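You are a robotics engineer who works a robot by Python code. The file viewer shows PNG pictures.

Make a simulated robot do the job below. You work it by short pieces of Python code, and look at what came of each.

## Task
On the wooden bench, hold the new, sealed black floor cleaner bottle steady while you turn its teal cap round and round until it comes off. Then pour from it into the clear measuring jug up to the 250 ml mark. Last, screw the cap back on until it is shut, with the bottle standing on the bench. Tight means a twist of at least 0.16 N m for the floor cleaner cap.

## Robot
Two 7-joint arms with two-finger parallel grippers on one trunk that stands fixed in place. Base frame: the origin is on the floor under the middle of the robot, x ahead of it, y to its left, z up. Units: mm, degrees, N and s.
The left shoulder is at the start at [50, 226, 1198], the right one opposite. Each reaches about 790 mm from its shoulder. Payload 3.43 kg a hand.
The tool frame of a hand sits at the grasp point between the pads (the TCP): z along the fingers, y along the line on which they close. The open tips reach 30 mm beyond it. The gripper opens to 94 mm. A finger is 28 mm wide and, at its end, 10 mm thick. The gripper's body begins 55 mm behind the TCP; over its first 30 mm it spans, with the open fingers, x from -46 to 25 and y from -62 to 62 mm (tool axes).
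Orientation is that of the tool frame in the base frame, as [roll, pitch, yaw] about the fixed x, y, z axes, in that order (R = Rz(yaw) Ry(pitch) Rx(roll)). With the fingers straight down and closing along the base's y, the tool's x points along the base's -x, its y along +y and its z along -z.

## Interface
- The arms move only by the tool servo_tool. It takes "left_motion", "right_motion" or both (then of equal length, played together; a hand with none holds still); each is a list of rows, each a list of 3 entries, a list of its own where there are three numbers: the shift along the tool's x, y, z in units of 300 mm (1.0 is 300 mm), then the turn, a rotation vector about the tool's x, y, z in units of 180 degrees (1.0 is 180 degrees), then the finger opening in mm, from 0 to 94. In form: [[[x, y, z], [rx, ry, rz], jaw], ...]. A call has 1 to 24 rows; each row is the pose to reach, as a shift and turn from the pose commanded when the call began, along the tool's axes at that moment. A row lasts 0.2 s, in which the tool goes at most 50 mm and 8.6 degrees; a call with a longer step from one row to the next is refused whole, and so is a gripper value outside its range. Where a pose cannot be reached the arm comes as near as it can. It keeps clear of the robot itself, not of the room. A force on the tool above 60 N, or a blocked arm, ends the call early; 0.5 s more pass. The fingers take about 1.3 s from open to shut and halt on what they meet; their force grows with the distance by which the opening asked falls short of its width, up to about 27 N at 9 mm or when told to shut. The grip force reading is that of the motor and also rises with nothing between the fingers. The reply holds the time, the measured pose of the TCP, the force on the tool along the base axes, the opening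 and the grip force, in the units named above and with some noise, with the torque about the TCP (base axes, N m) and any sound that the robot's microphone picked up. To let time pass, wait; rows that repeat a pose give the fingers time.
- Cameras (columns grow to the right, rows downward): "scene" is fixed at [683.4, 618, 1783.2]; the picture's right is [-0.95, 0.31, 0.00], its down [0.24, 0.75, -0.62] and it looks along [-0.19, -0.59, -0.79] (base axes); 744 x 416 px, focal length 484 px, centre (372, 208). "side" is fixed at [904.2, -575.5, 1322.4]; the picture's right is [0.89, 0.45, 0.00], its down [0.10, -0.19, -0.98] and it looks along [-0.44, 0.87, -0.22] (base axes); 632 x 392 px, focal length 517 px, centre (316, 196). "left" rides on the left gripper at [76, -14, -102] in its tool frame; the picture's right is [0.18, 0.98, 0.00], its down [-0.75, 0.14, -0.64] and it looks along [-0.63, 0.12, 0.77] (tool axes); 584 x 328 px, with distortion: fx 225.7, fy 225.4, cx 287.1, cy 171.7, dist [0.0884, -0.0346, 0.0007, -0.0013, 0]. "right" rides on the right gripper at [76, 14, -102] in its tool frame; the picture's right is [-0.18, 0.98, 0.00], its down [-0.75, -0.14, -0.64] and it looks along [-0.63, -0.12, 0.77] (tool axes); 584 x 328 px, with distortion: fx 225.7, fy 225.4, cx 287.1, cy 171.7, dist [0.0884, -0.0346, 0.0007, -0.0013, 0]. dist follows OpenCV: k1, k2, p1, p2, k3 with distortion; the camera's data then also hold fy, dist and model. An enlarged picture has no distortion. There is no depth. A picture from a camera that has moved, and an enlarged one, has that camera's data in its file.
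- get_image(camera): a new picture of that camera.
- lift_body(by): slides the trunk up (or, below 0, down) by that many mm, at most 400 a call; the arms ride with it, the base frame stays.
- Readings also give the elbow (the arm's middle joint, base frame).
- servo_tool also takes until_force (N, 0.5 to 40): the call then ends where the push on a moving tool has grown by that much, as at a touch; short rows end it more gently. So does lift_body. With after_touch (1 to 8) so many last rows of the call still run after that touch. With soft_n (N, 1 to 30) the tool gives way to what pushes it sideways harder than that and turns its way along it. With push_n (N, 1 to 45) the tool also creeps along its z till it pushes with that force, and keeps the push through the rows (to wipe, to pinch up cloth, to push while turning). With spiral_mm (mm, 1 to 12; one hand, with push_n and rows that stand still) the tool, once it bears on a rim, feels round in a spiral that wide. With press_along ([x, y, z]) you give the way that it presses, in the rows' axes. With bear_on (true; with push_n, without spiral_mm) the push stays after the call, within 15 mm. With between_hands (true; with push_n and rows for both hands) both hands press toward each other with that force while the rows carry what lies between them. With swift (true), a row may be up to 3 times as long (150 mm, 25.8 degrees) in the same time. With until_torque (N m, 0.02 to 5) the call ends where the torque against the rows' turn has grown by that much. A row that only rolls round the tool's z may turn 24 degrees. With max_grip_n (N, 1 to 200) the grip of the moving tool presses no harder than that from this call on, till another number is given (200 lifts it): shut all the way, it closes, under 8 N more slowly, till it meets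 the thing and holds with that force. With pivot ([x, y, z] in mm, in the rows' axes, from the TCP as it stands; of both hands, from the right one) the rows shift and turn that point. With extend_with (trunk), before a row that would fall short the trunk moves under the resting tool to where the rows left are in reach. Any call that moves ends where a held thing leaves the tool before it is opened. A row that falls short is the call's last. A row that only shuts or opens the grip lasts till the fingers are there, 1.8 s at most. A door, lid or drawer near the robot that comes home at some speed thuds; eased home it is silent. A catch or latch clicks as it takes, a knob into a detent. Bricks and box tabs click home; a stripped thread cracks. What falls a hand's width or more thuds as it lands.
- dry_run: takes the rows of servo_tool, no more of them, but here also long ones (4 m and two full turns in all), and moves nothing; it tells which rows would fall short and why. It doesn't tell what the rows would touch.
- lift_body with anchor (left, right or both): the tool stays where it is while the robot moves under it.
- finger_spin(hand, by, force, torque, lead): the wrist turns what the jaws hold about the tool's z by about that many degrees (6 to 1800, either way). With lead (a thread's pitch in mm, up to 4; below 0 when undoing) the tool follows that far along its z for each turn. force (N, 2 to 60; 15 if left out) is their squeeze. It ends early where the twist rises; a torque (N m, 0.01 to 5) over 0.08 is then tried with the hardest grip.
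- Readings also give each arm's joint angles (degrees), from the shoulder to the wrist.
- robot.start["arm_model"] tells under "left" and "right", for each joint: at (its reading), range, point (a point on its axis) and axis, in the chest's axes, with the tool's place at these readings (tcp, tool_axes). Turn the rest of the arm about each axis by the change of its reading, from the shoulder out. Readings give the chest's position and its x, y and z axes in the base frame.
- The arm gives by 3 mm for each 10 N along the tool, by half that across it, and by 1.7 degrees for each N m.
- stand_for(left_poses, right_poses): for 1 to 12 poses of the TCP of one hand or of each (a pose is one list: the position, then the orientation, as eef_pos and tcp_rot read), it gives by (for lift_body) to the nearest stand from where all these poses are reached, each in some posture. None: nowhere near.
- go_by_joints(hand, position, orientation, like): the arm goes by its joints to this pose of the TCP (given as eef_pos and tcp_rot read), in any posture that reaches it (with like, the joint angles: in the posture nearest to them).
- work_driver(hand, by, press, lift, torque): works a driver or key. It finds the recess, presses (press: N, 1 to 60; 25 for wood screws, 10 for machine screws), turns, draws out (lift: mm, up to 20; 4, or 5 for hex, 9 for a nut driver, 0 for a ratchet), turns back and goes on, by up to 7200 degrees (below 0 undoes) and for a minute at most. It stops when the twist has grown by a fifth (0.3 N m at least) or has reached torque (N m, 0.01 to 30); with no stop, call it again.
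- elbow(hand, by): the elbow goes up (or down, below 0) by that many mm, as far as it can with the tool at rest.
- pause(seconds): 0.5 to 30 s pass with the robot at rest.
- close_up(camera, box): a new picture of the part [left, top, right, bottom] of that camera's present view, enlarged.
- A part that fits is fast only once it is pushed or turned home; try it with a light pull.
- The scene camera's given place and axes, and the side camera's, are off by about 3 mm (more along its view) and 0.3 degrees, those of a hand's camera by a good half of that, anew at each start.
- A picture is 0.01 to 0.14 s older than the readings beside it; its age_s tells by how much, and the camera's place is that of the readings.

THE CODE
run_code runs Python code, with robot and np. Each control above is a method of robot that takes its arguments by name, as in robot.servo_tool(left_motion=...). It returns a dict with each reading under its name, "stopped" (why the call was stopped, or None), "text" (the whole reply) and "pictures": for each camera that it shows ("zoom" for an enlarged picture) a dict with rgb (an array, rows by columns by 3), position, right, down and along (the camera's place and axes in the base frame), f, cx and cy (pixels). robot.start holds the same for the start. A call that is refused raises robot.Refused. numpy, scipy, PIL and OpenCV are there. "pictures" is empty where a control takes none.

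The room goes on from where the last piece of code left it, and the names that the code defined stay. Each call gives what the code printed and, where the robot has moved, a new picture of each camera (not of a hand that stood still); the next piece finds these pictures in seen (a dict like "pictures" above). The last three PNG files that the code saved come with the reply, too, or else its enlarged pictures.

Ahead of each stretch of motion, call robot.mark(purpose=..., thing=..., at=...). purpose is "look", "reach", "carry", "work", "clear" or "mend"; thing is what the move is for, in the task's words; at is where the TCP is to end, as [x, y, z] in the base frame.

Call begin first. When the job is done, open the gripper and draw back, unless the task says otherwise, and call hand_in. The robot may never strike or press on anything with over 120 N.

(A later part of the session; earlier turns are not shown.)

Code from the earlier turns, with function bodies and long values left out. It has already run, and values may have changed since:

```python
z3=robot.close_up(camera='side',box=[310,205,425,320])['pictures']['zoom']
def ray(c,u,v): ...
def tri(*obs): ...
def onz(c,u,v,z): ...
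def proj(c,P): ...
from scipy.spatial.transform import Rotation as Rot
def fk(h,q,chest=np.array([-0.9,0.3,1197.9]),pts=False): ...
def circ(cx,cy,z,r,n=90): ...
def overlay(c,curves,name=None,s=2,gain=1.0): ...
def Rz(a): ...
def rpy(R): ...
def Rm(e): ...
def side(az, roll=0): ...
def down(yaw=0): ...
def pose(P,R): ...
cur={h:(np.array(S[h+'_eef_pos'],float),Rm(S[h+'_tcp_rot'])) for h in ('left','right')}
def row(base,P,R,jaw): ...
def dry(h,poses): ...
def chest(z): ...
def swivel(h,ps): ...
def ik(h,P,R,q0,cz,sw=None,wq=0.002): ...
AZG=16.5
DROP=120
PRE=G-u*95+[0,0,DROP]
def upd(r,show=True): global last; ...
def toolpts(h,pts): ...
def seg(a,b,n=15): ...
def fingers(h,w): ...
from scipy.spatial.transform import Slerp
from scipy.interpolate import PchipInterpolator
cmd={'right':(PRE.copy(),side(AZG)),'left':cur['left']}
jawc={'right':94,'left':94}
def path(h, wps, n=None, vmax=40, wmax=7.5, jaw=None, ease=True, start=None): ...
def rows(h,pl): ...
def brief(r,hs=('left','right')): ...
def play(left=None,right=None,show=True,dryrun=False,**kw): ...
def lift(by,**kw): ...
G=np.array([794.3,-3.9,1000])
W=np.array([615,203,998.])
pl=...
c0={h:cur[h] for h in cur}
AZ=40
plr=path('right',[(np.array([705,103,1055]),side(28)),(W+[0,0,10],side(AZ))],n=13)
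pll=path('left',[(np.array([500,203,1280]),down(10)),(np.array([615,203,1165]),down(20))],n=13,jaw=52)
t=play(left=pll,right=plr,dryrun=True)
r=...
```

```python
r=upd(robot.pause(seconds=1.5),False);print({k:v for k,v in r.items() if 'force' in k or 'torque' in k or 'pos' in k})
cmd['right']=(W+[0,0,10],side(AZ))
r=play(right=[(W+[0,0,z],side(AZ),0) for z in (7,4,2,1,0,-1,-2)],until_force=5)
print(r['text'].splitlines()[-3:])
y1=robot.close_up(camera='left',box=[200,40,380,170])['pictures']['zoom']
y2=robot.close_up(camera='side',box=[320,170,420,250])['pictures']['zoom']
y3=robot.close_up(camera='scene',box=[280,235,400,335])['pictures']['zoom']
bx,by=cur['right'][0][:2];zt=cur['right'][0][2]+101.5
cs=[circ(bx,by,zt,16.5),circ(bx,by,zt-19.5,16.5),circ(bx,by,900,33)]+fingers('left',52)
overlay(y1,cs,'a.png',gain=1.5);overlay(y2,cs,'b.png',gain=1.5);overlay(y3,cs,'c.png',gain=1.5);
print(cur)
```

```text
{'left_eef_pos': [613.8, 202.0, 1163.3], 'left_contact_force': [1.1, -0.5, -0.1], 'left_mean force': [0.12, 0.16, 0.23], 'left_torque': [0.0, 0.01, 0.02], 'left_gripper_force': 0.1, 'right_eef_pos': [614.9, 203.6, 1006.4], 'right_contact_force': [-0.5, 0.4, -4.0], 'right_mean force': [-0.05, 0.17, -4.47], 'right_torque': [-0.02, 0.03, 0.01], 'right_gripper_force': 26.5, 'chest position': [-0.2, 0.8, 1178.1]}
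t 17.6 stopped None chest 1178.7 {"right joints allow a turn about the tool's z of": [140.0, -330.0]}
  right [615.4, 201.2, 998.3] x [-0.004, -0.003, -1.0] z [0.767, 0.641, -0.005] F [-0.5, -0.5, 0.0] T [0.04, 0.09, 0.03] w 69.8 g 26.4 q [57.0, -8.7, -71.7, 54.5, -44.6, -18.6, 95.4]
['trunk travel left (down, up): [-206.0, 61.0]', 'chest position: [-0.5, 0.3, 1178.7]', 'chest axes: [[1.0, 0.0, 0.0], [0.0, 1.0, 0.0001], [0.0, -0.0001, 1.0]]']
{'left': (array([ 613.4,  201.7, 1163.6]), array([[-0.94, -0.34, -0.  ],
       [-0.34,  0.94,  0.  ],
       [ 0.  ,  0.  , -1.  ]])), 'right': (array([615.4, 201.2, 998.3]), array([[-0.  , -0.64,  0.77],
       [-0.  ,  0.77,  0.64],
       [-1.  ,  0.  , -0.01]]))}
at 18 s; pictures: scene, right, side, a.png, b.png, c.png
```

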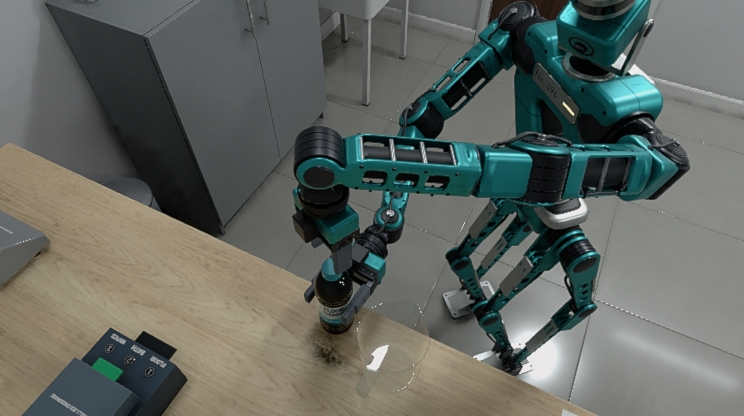

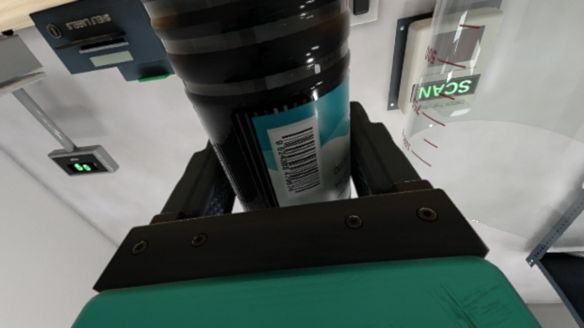

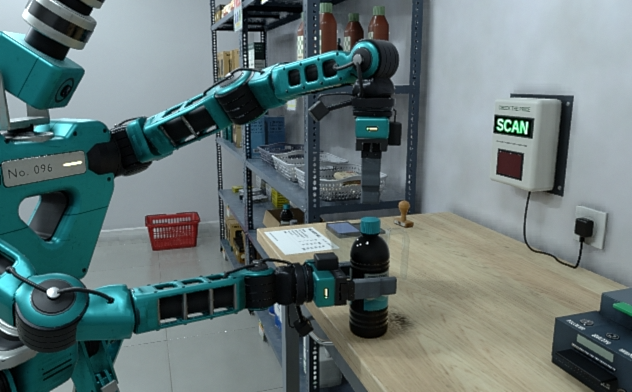

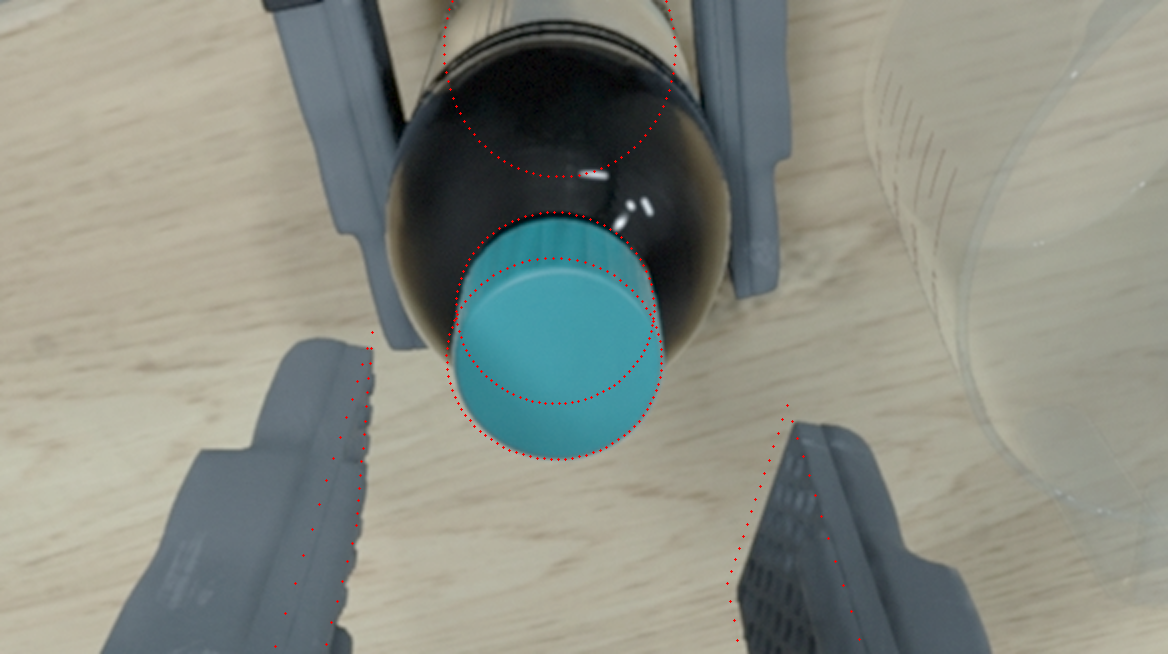

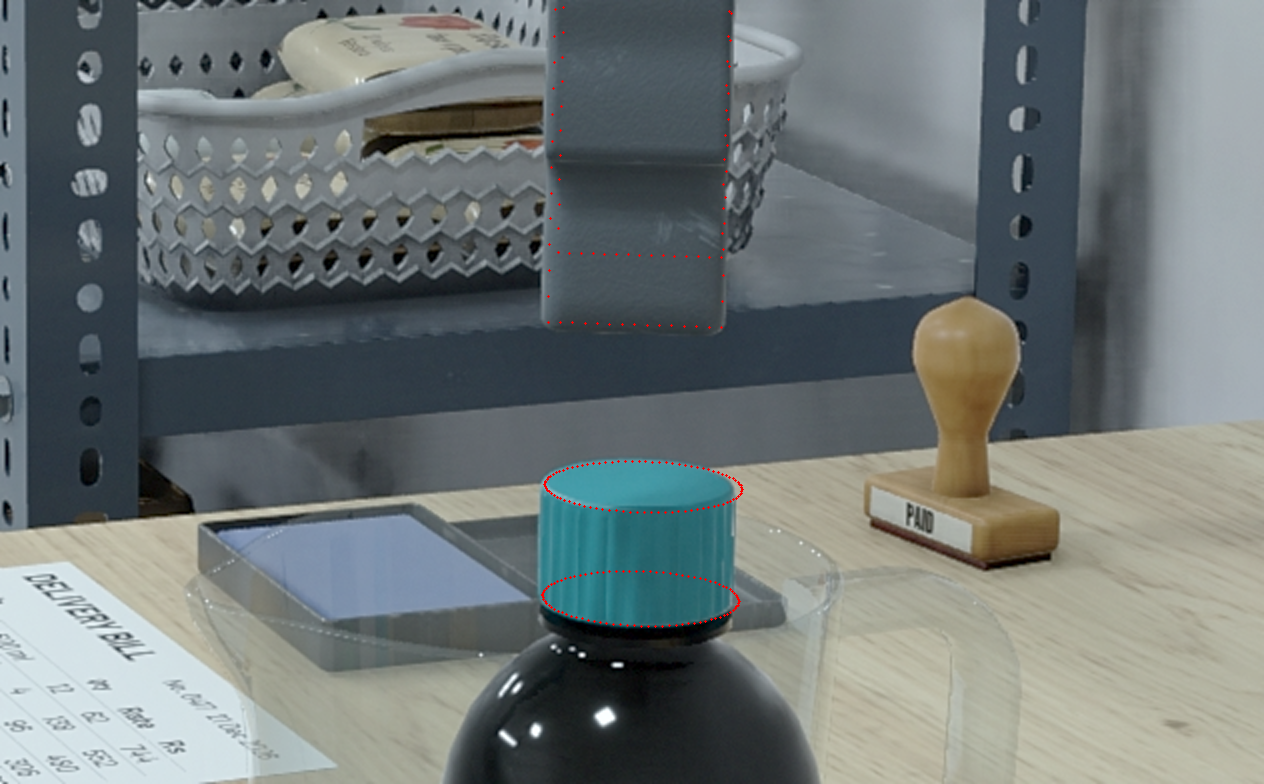

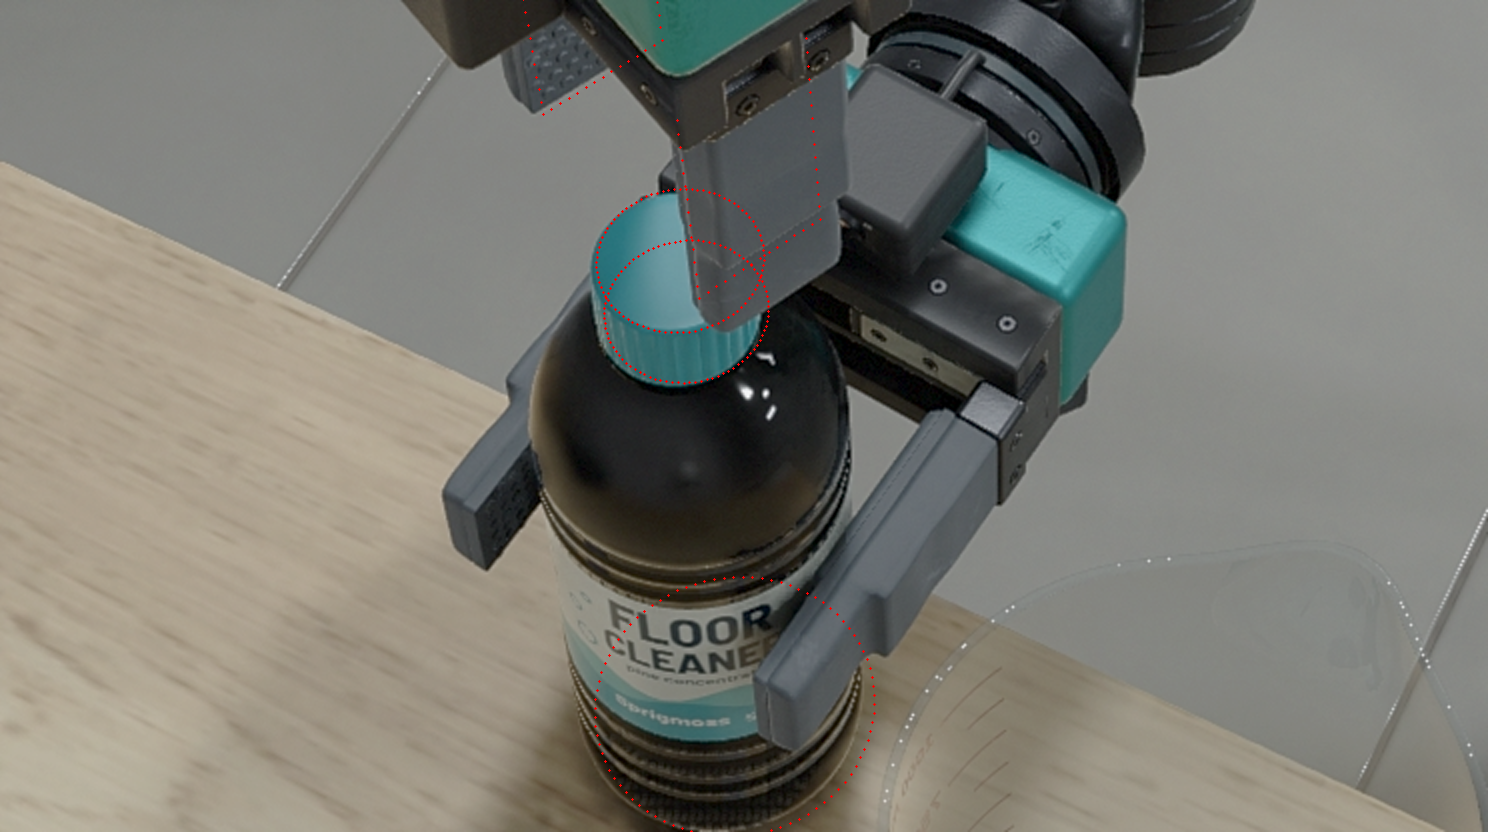

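```python
C=np.array([615.3,201.4,1112.5])
robot.mark(purpose='reach',thing='teal cap',at=C.tolist())
cmd['left']=cur['left']
r=play(left=path('left',[(C,down(20))],vmax=18,jaw=46))
def look3(extra=[],lb=[200,70,380,200],sb=[320,185,420,255],cb=[285,235,385,305]):
    global y1,y2,y3
    y1=robot.close_up(camera='left',box=lb)['pictures']['zoom']
    y2=robot.close_up(camera='side',box=sb)['pictures']['zoom']
    y3=robot.close_up(camera='scene',box=cb)['pictures']['zoom']
    overlay(y1,extra,'a.png',gain=1.5);overlay(y2,extra,'b.png',gain=1.5);overlay(y3,extra,'c.png',gain=1.5)
lx,ly,lz=cur['left'][0]
look3([circ(lx,ly,1099.8,16.5),circ(lx,ly,1080.3,16.5)]+fingers('left',46))
print(cur['right'][0])
```

```text
t 19.0 stopped None chest 1178.7 {"left joints allow a turn about the tool's z of": [30.0, -320.0]}
  left [614.4, 202.1, 1112.5] x [-0.94, -0.342, 0.0] z [0.001, -0.002, -1.0] F [0.6, -0.5, -0.2] T [-0.03, 0.01, 0.03] w 45.7 g 0.1 q [111.4, 13.9, -119.6, 37.8, -58.6, 92.4, -141.0]
[615.5 201.1 998.3]
at 19 s; pictures: scene, right, left, side, a.png, b.png, c.png
```

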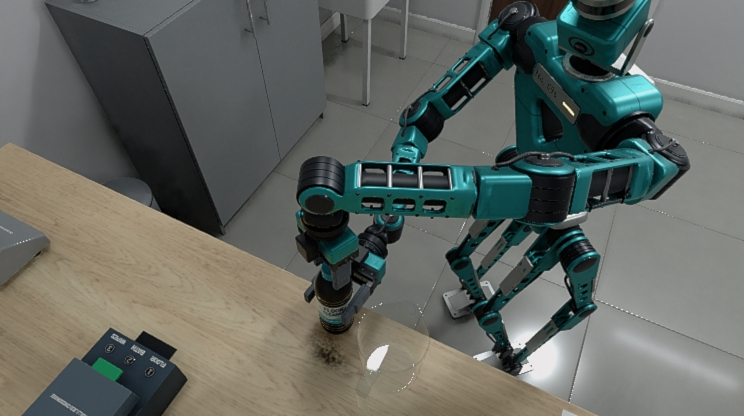

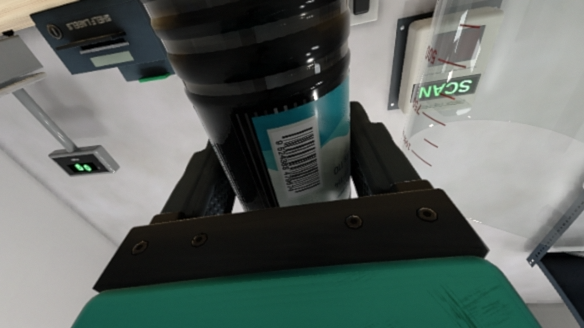

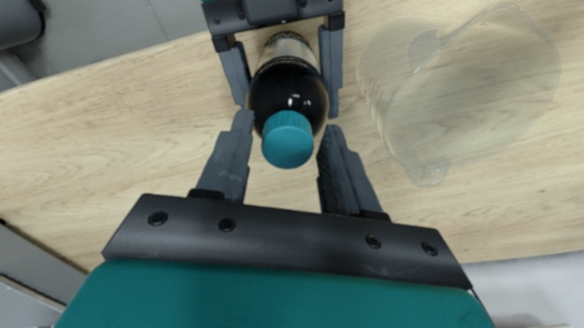

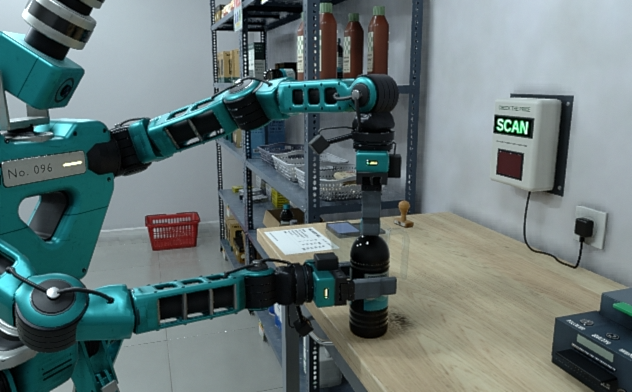

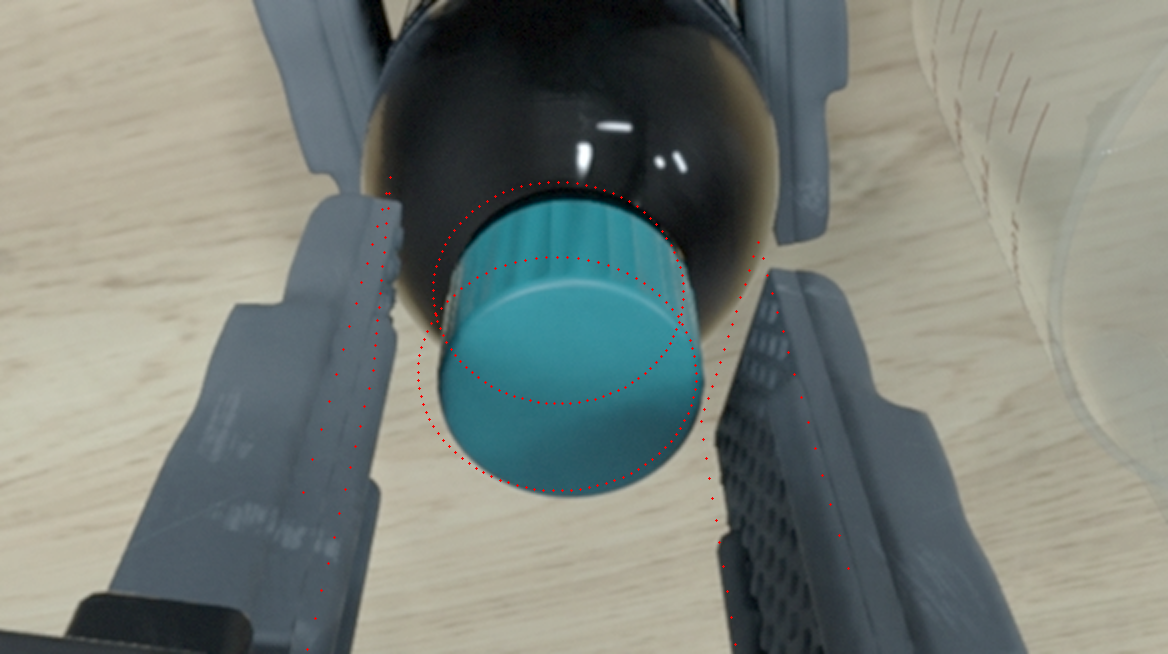

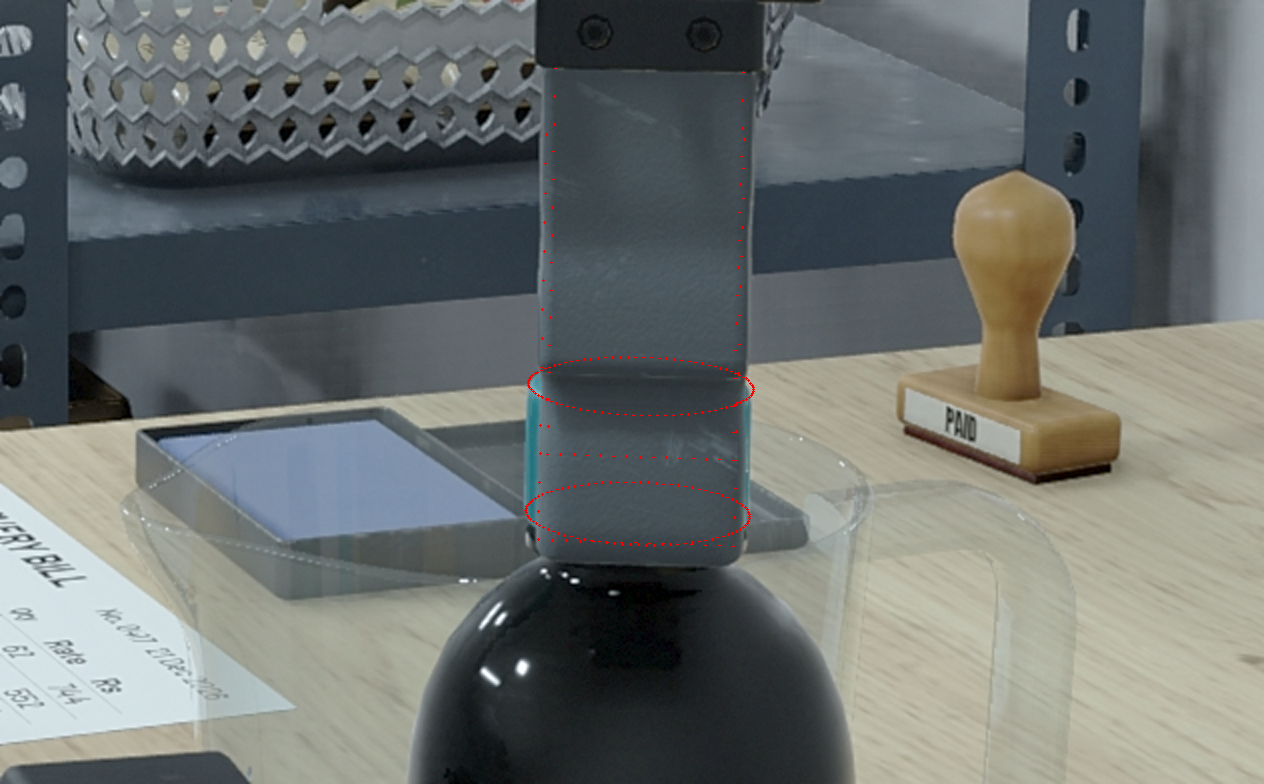

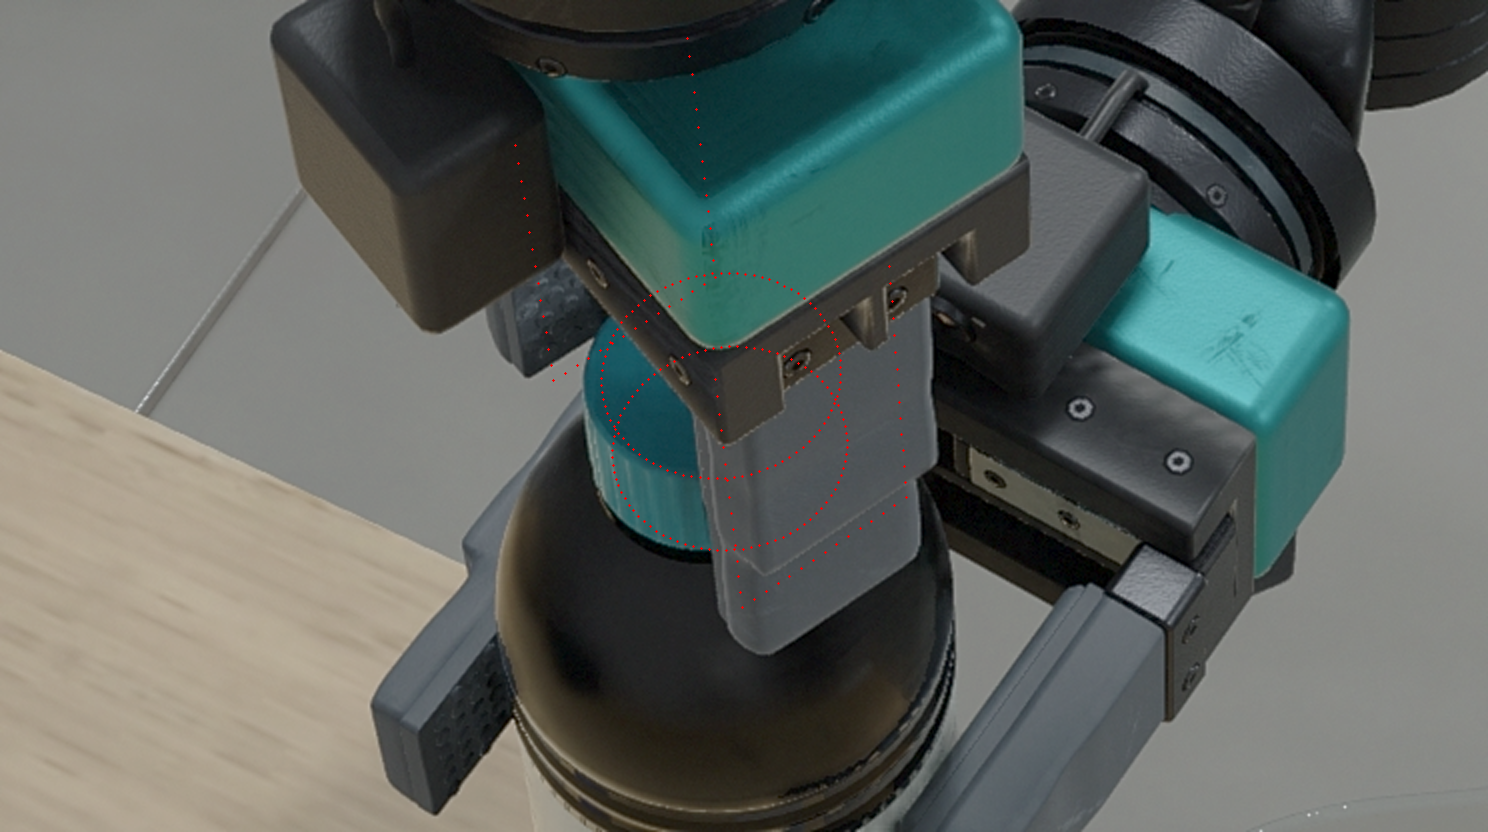

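```python
capshut=dict(left=cur['left'],right=cur['right'],y1=y1,y2=y2,y3=y3)
robot.mark(purpose='work',thing='teal cap',at=[615.3,201.4,1118.])
r=upd(robot.finger_spin(hand='left',by=-1080,force=22,torque=1.5,lead=-3))
lx,ly,lz=cur['left'][0]
look3([circ(615.3,201.4,1099.8,16.5),circ(615.3,201.4,1080.3,16.5)])
```

```text
clock: 32.7
left_eef_pos: [613.1, 201.5, 1121.2]
left_tcp_rot: [179.8, 0.0, 140.2]
left_contact_force: [-0.3, -0.3, 0.0]
left_torque: [-0.03, -0.01, -0.03]
left_grip_width: 31.5
left_gripper_force: 20.5
left_joint angles: [114.6, 12.1, -128.3, 37.3, -50.3, 91.3, 157.6]
left_elbow: [330.2, 274.2, 1291.2]
right_eef_pos: [615.0, 201.0, 998.1]
right_tcp_rot: [-174.6, 89.7, -134.7]
right_contact_force: [1.6, 0.0, 2.4]
right_torque: [-0.02, 0.09, 0.0]
right_grip_width: 69.9
right_gripper_force: 27.2
right_joint angles: [56.9, -8.6, -71.6, 54.6, -44.5, -18.6, 95.2]
right_elbow: [303.2, -161.4, 1021.2]
trunk travel left (down, up): [-206.0, 61.0]
chest position: [-0.7, 0.3, 1178.7]
chest axes: [[1.0, 0.0, 0.0002], [0.0, 1.0, 0.0001], [-0.0002, -0.0001, 1.0]]
fingers rolled: -480.0
strokes: 3
stopped: it has come off its thread and is still held
at 33 s; pictures: scene, right, left, side, a.png, b.png, c.png
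```

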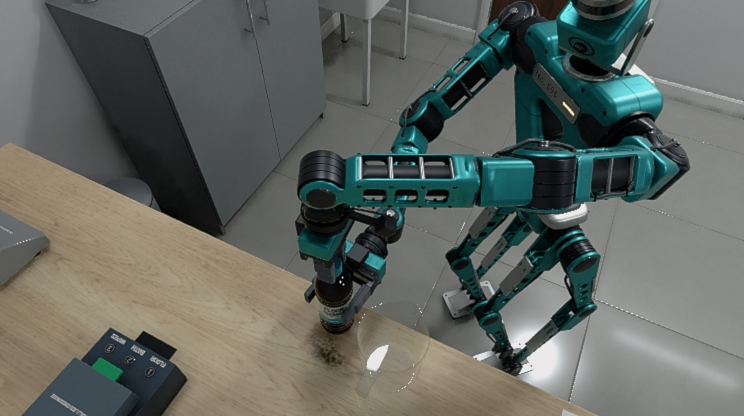

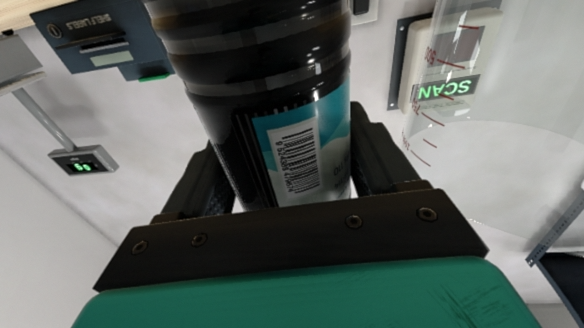

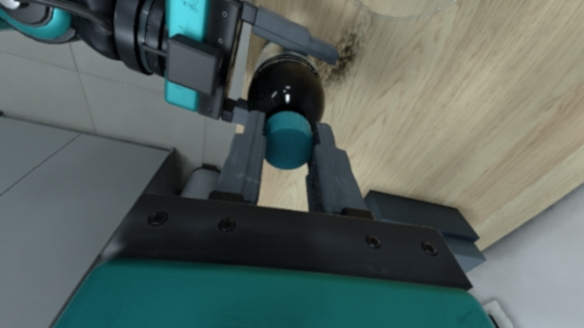

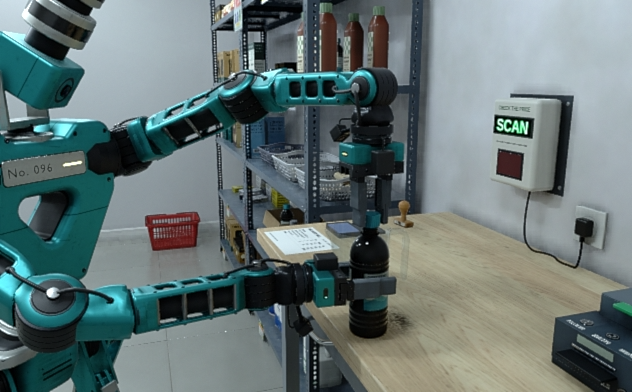

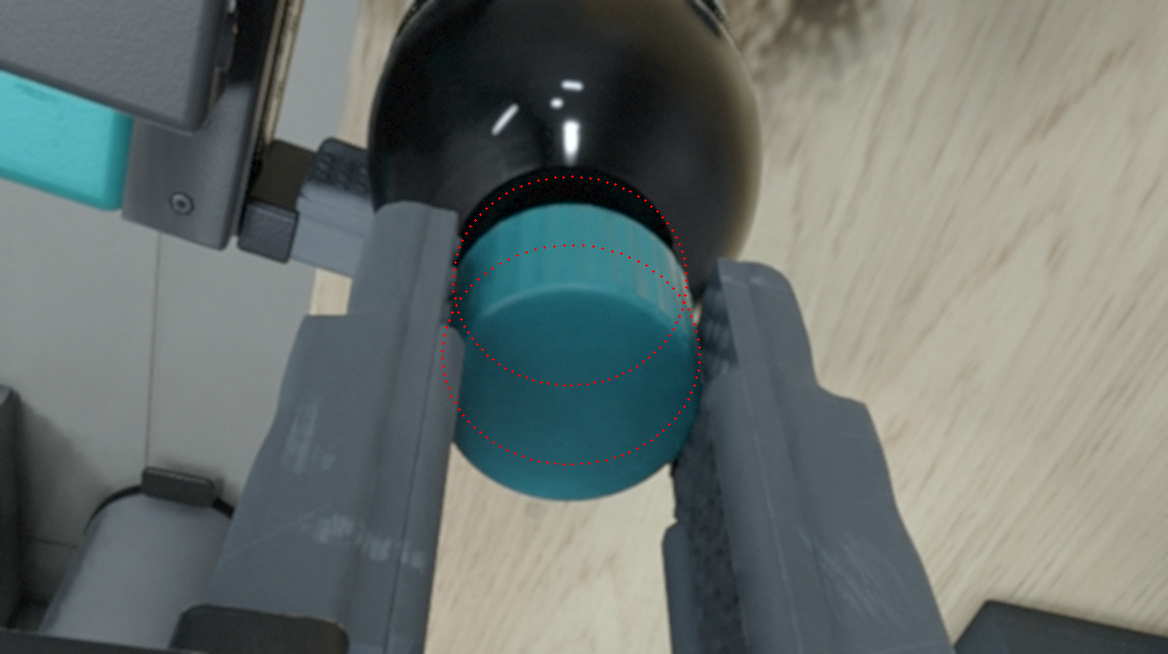

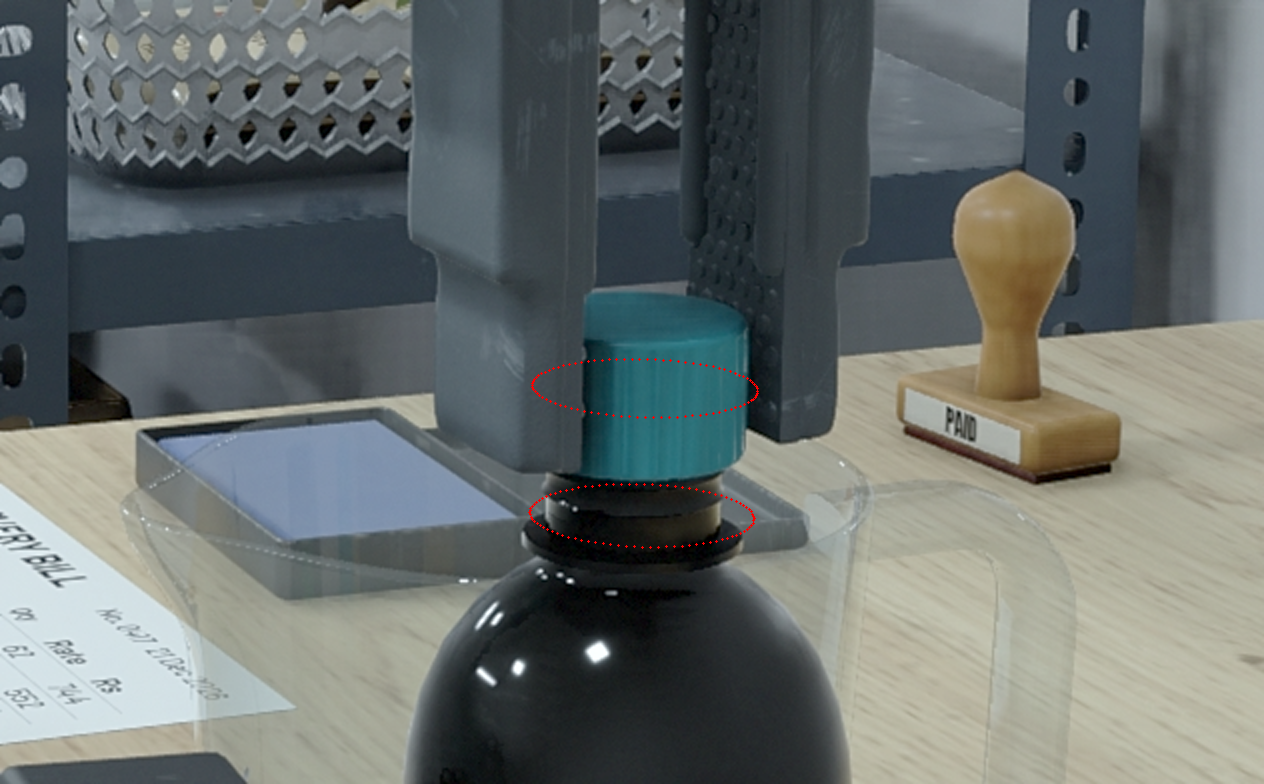

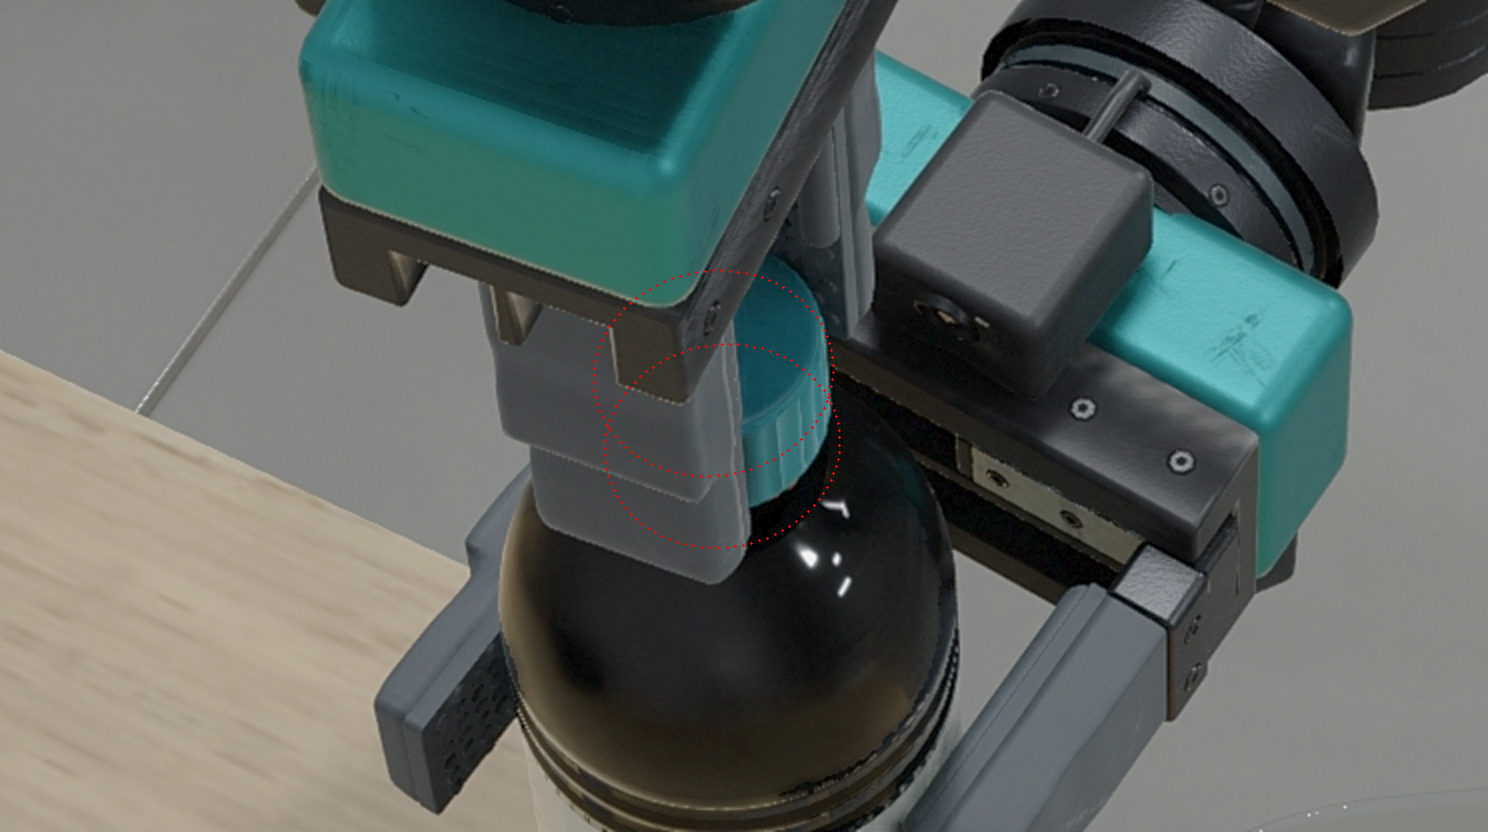

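```python
capoff=dict(left=cur['left'],right=cur['right'],y1=y1,y2=y2,y3=y3)
cmd['left']=cur['left'];jawc['left']=0
P=cur['left'][0];YAW=-39.8
PARK=np.array([450,370,1180.])
robot.mark(purpose='carry',thing='teal cap',at=PARK.tolist())
pl=[(P+[0,0,5],down(YAW),0),(P+[0,0,15],down(YAW),0),(P+[0,0,28],down(YAW),0)]
pl+=path('left',[(P+[-25,25,48],down(YAW-5)),(PARK,down(YAW-35))],start=pl[-1][:2],jaw=0)
t=play(left=pl,dryrun=True);print(t)
if 'every row' in t: r=play(left=pl,max_grip_n=22)
bx,by,bz=cur['right'][0]
prof=np.array([(0,29),(4,33),(135,33.5),(145,33),(152,31.5),(158,28.5),(164,24.5),(169,19.5),(173,14),(176,16.5),(178,16.5),(179,13.2),(198,13.5)])
def sil(c):
    d=np.array([bx,by,0])-c['position']*[1,1,0];d/=np.linalg.norm(d);n=np.array([-d[1],d[0],0])
    return np.array([np.array([bx,by,900+h])+s*r*n for h,r in prof for s in (-1,1)])
y1=robot.close_up(camera='left',box=[40,40,300,220])['pictures']['zoom']
y2=robot.close_up(camera='side',box=[320,200,420,280])['pictures']['zoom']
y3=robot.close_up(camera='scene',box=[285,245,385,315])['pictures']['zoom']
J=np.array([549.5,323,1044.])
cs=[circ(bx,by,1098,13),circ(J[0],J[1],J[2],59.5)]
overlay(y1,cs,'a.png',gain=1.5);overlay(y2,cs+[sil(y2)],'b.png',gain=2);overlay(y3,cs,'c.png',gain=2);
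openb=dict(right=cur['right'],y1=y1,y2=y2,y3=y3)
```

```text
every row is in reach
t 35.8 stopped None chest 1177.9 {"left joints allow a turn about the tool's z of": [300.0, -50.0]}
  left [449.3, 370.7, 1180.5] x [-0.267, 0.964, 0.0] z [0.002, 0.0, -1.0] F [0.4, -0.3, -0.9] T [0.01, -0.01, 0.02] w 31.5 g 20.2 q [140.3, 55.8, -126.2, 85.6, -64.8, 99.7, 128.7]
at 36 s; pictures: scene, left, side, a.png, b.png, c.png
```

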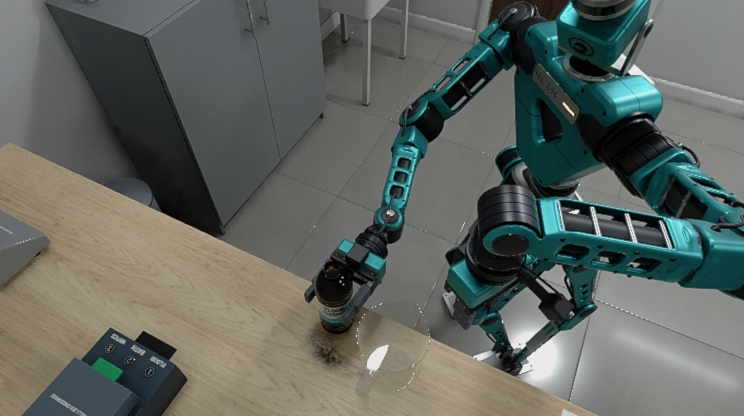

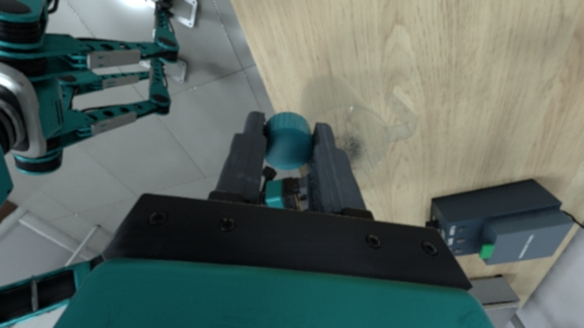

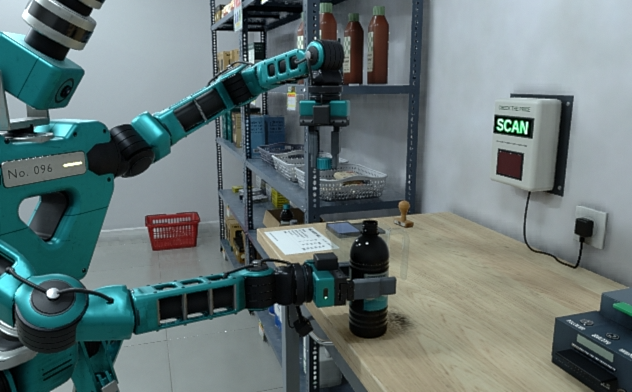

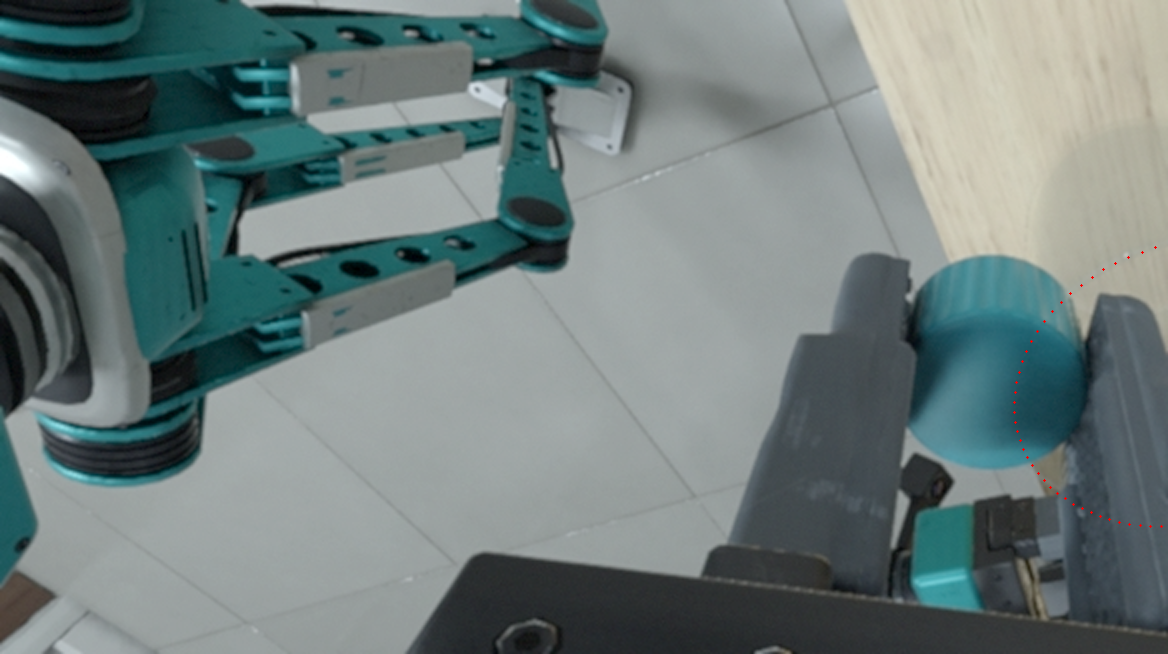

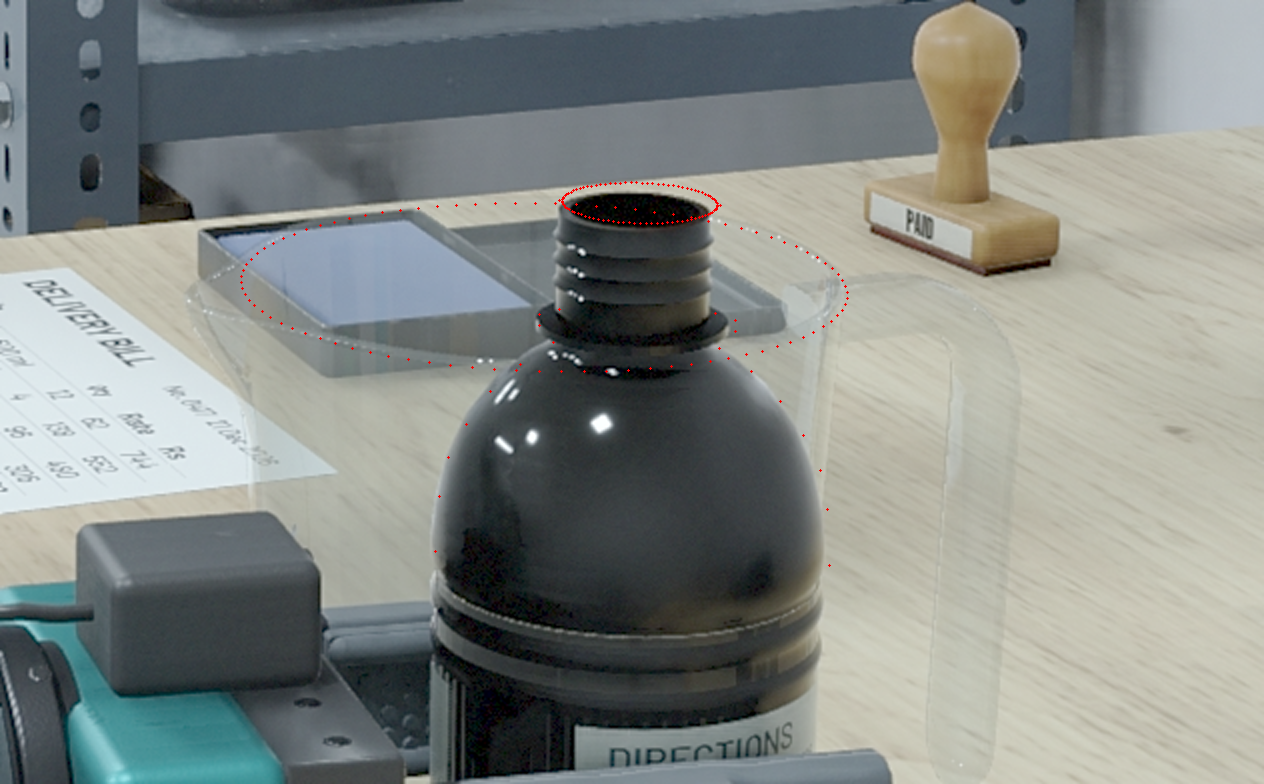

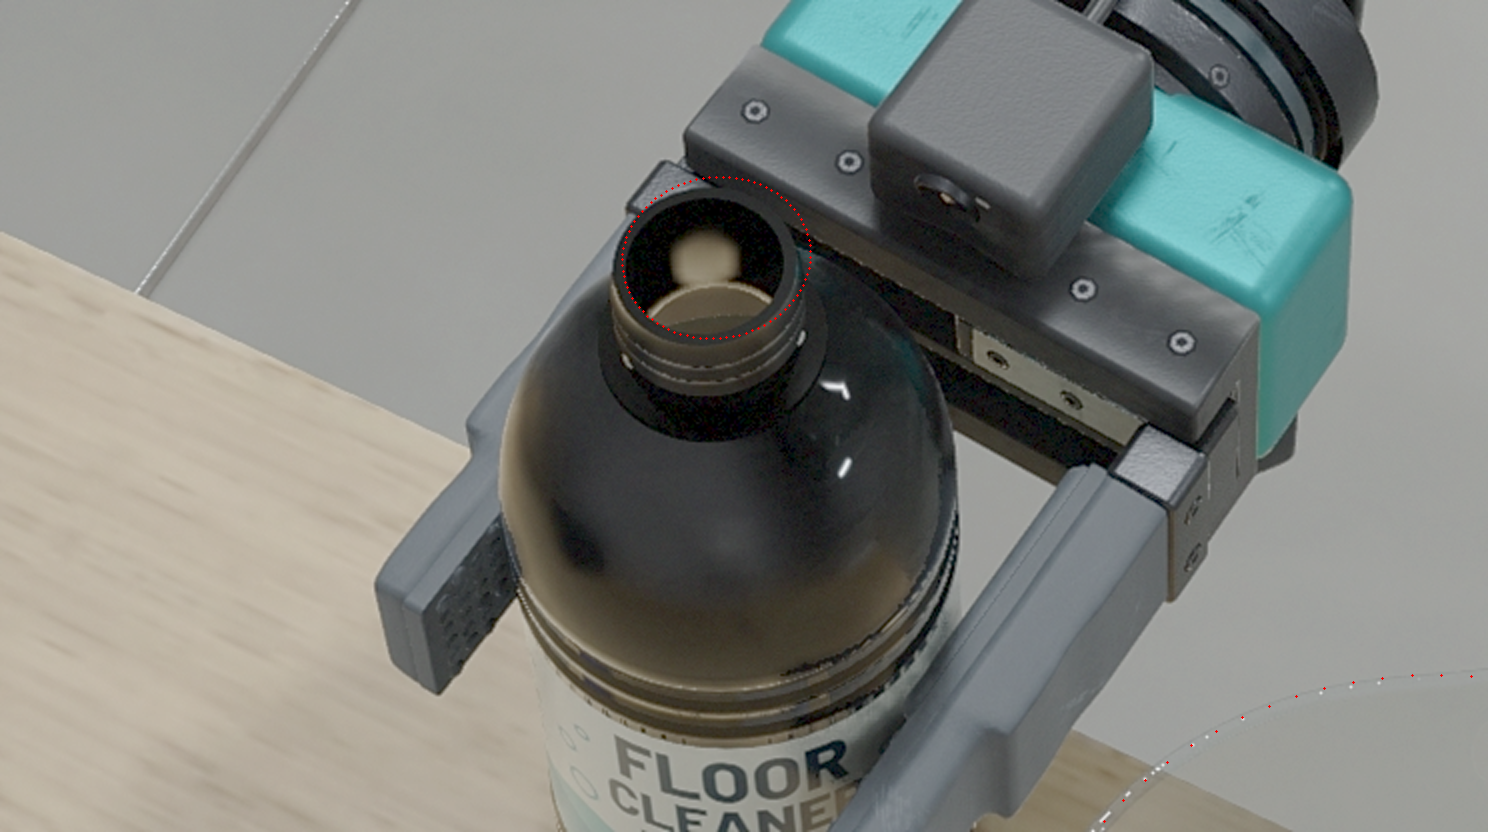

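```python
HG=98.2 # grip height over bottle base
hh=np.arange(1.5,197,1.0);rin=np.interp(hh,[0,4,135,145,152,158,164,169,173,175,197],[28,32,32.3,32,30.5,27.5,23.5,18.5,13,11,11])
def vol(th,head=0):
    t=np.radians(th)
    lvl=197*np.cos(t)-11*np.sin(t)+head
    y0=np.clip((hh*np.cos(t)-lvl)/np.sin(t)/rin,-1,1)
    return float(np.sum(rin**2*(np.arccos(y0)-y0*np.sqrt(1-y0**2)))/1000)
print([(t,round(vol(t))) for t in (1,30,40,45,50,55,60,65,70,72,74,76,78,80,82,83,84,85,86,87,88,89,90,92)])
AZP=41
fw=side(AZP)[:,2];lt=side(AZP)[:,1];Z=np.array([0,0,1.])
LIP=np.array([-(197-HG),12,0])
a=np.linspace(0,2*np.pi,36)
cloud=[[-(h-HG),np.interp(h,*prof.T)*np.cos(t),np.interp(h,*prof.T)*np.sin(t)] for h in np.arange(0,198,2) for t in a]
def box(x,y,z,st=4): return [[i,j,k] for i in np.linspace(*x,int((x[1]-x[0])/st)+2) for j in np.linspace(*y,int((y[1]-y[0])/st)+2) for k in np.linspace(*z,int((z[1]-z[0])/st)+2)]
cloud=np.array(cloud+box((-15,15),(34,54),(-55,30))+box((-25,25),(-62,62),(-105,-55),8)+box((-46,-25),(-20,20),(-95,-55),8))
def clearance(P,R):
    w=cloud@R.T+P;d=w[:,:2]-J[:2];rr=np.hypot(*d.T);an=np.degrees(np.arctan2(d[:,1],d[:,0]))
    rj=np.interp(w[:,2],[900,1045],[50,60])+14*np.exp(-((an+135)/20)**2)
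    return float(np.min(np.where(w[:,2]>1045,np.hypot(np.maximum(rr-rj,0),w[:,2]-1045),rr-rj))),float(w[:,2].min())
lipz=PchipInterpolator([40,50,60,70,80,90,100],[1108,1102,1092,1082,1073,1064,1059])
lipl=PchipInterpolator([40,50,60,70,80,90,100],[-55,-34,-26,-24,-24,-24,-24])
def pour(th):
    R=side(AZP,th);L=np.array([J[0],J[1],float(lipz(th))])+lt*float(lipl(th))
    return L-R@LIP,R
for th in range(40,101,5):
    P,R=pour(th);print(th,P,np.round(clearance(P,R),1))
Wm=cur['right'][0].copy();cmd['right']=(Wm,side(AZ))
wp=[(Wm+[1,0,14],side(AZ,0)),((Wm+pour(40)[0])/2+[4,0,14],side(40.5,18)),pour(40),pour(50),pour(55)]
pl=path('right',wp,vmax=10,wmax=5)
for P,R,j in pl:print(P,round(np.degrees(np.arccos(-R[2,0])),1),np.round(clearance(P,R),1))
print(play(right=pl[::2]+[(*pour(t),0) for t in (60,70,80,90,95)],dryrun=True))
P,R=pour(84);overlay(z3,[cloud[::5]@R.T+P],'a.png');
```

```text
[(1, 536), (30, 533), (40, 532), (45, 531), (50, 528), (55, 521), (60, 511), (65, 496), (70, 472), (72, 458), (74, 441), (76, 419), (78, 390), (80, 353), (82, 314), (83, 293), (84, 272), (85, 251), (86, 230), (87, 209), (88, 189), (89, 168), (90, 148), (92, 110)]
40 [ 633.28  226.62 1040.03] [ 15.7 946.2]
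45 [ 628.79  231.79 1044.06] [  9.2 954.1]
50 [ 626.52  234.4  1047.69] [  5.7 961.9]
55 [ 626.11  234.87 1050.47] [  3.9 969.4]
60 [ 626.63  234.27 1052.99] [  2.7 977.3]
65 [ 627.71  233.03 1056.06] [  2.6 986.3]
70 [ 628.85  231.72 1059.48] [  2.6 992.7]
75 [ 629.89  230.52 1063.46] [  3.1 997.1]
80 [ 630.45  229.88 1067.66] [   3.9 1002.3]
85 [ 630.5   229.82 1071.52] [   3.6 1007.6]
90 [ 630.06  230.32 1076.  ] [   3.9 1014. ]
95 [ 629.13  231.39 1081.64] [   4.7 1017.7]
100 [ 627.71  233.03 1087.97] [   6.3 1022.6]
[ 614.98  201.   1001.78] nan [ 23.5 903.6]
[ 615.27  201.   1006.47] nan [ 23.4 908.3]
[ 615.82  201.   1011.49] nan [ 23.4 913.3]
[ 617.02  201.62 1016.4 ] 2.8 [ 22.8 916.9]
[ 619.57  203.86 1021.65] 6.5 [ 21.9 920.8]
[ 623.03  207.4  1026.73] 10.6 [ 20.8 924.9]
[ 626.45  211.41 1030.99] 14.9 [ 19.7 928.6]
[ 628.58  214.68 1033.72] 19.4 [ 18.8 931.5]
[ 630.16  217.38 1035.38] 24.0 [ 18.5 933.9]
[ 631.55  219.9  1036.55] 28.6 [ 18.5 936.4]
[ 632.6   222.39 1037.62] 33.1 [ 18.7 939.5]
[ 633.18  224.95 1038.95] 37.4 [ 18.  943.3]
[ 632.91  227.77 1040.86] 41.5 [ 14.2 948.1]
[ 629.94  231.29 1043.77] 45.1 [  9.8 953.9]
[ 627.15  233.82 1046.52] 48.4 [  6.6 959.3]
[ 626.38  234.56 1048.38] 51.1 [  5.3 963.6]
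[ 626.16  234.81 1049.63] 53.3 [  4.5 966.9]
[ 626.11  234.87 1050.47] 55.0 [  3.9 969.4]
every row is in reach
at 36 s; pictures: scene, side, a.png
```

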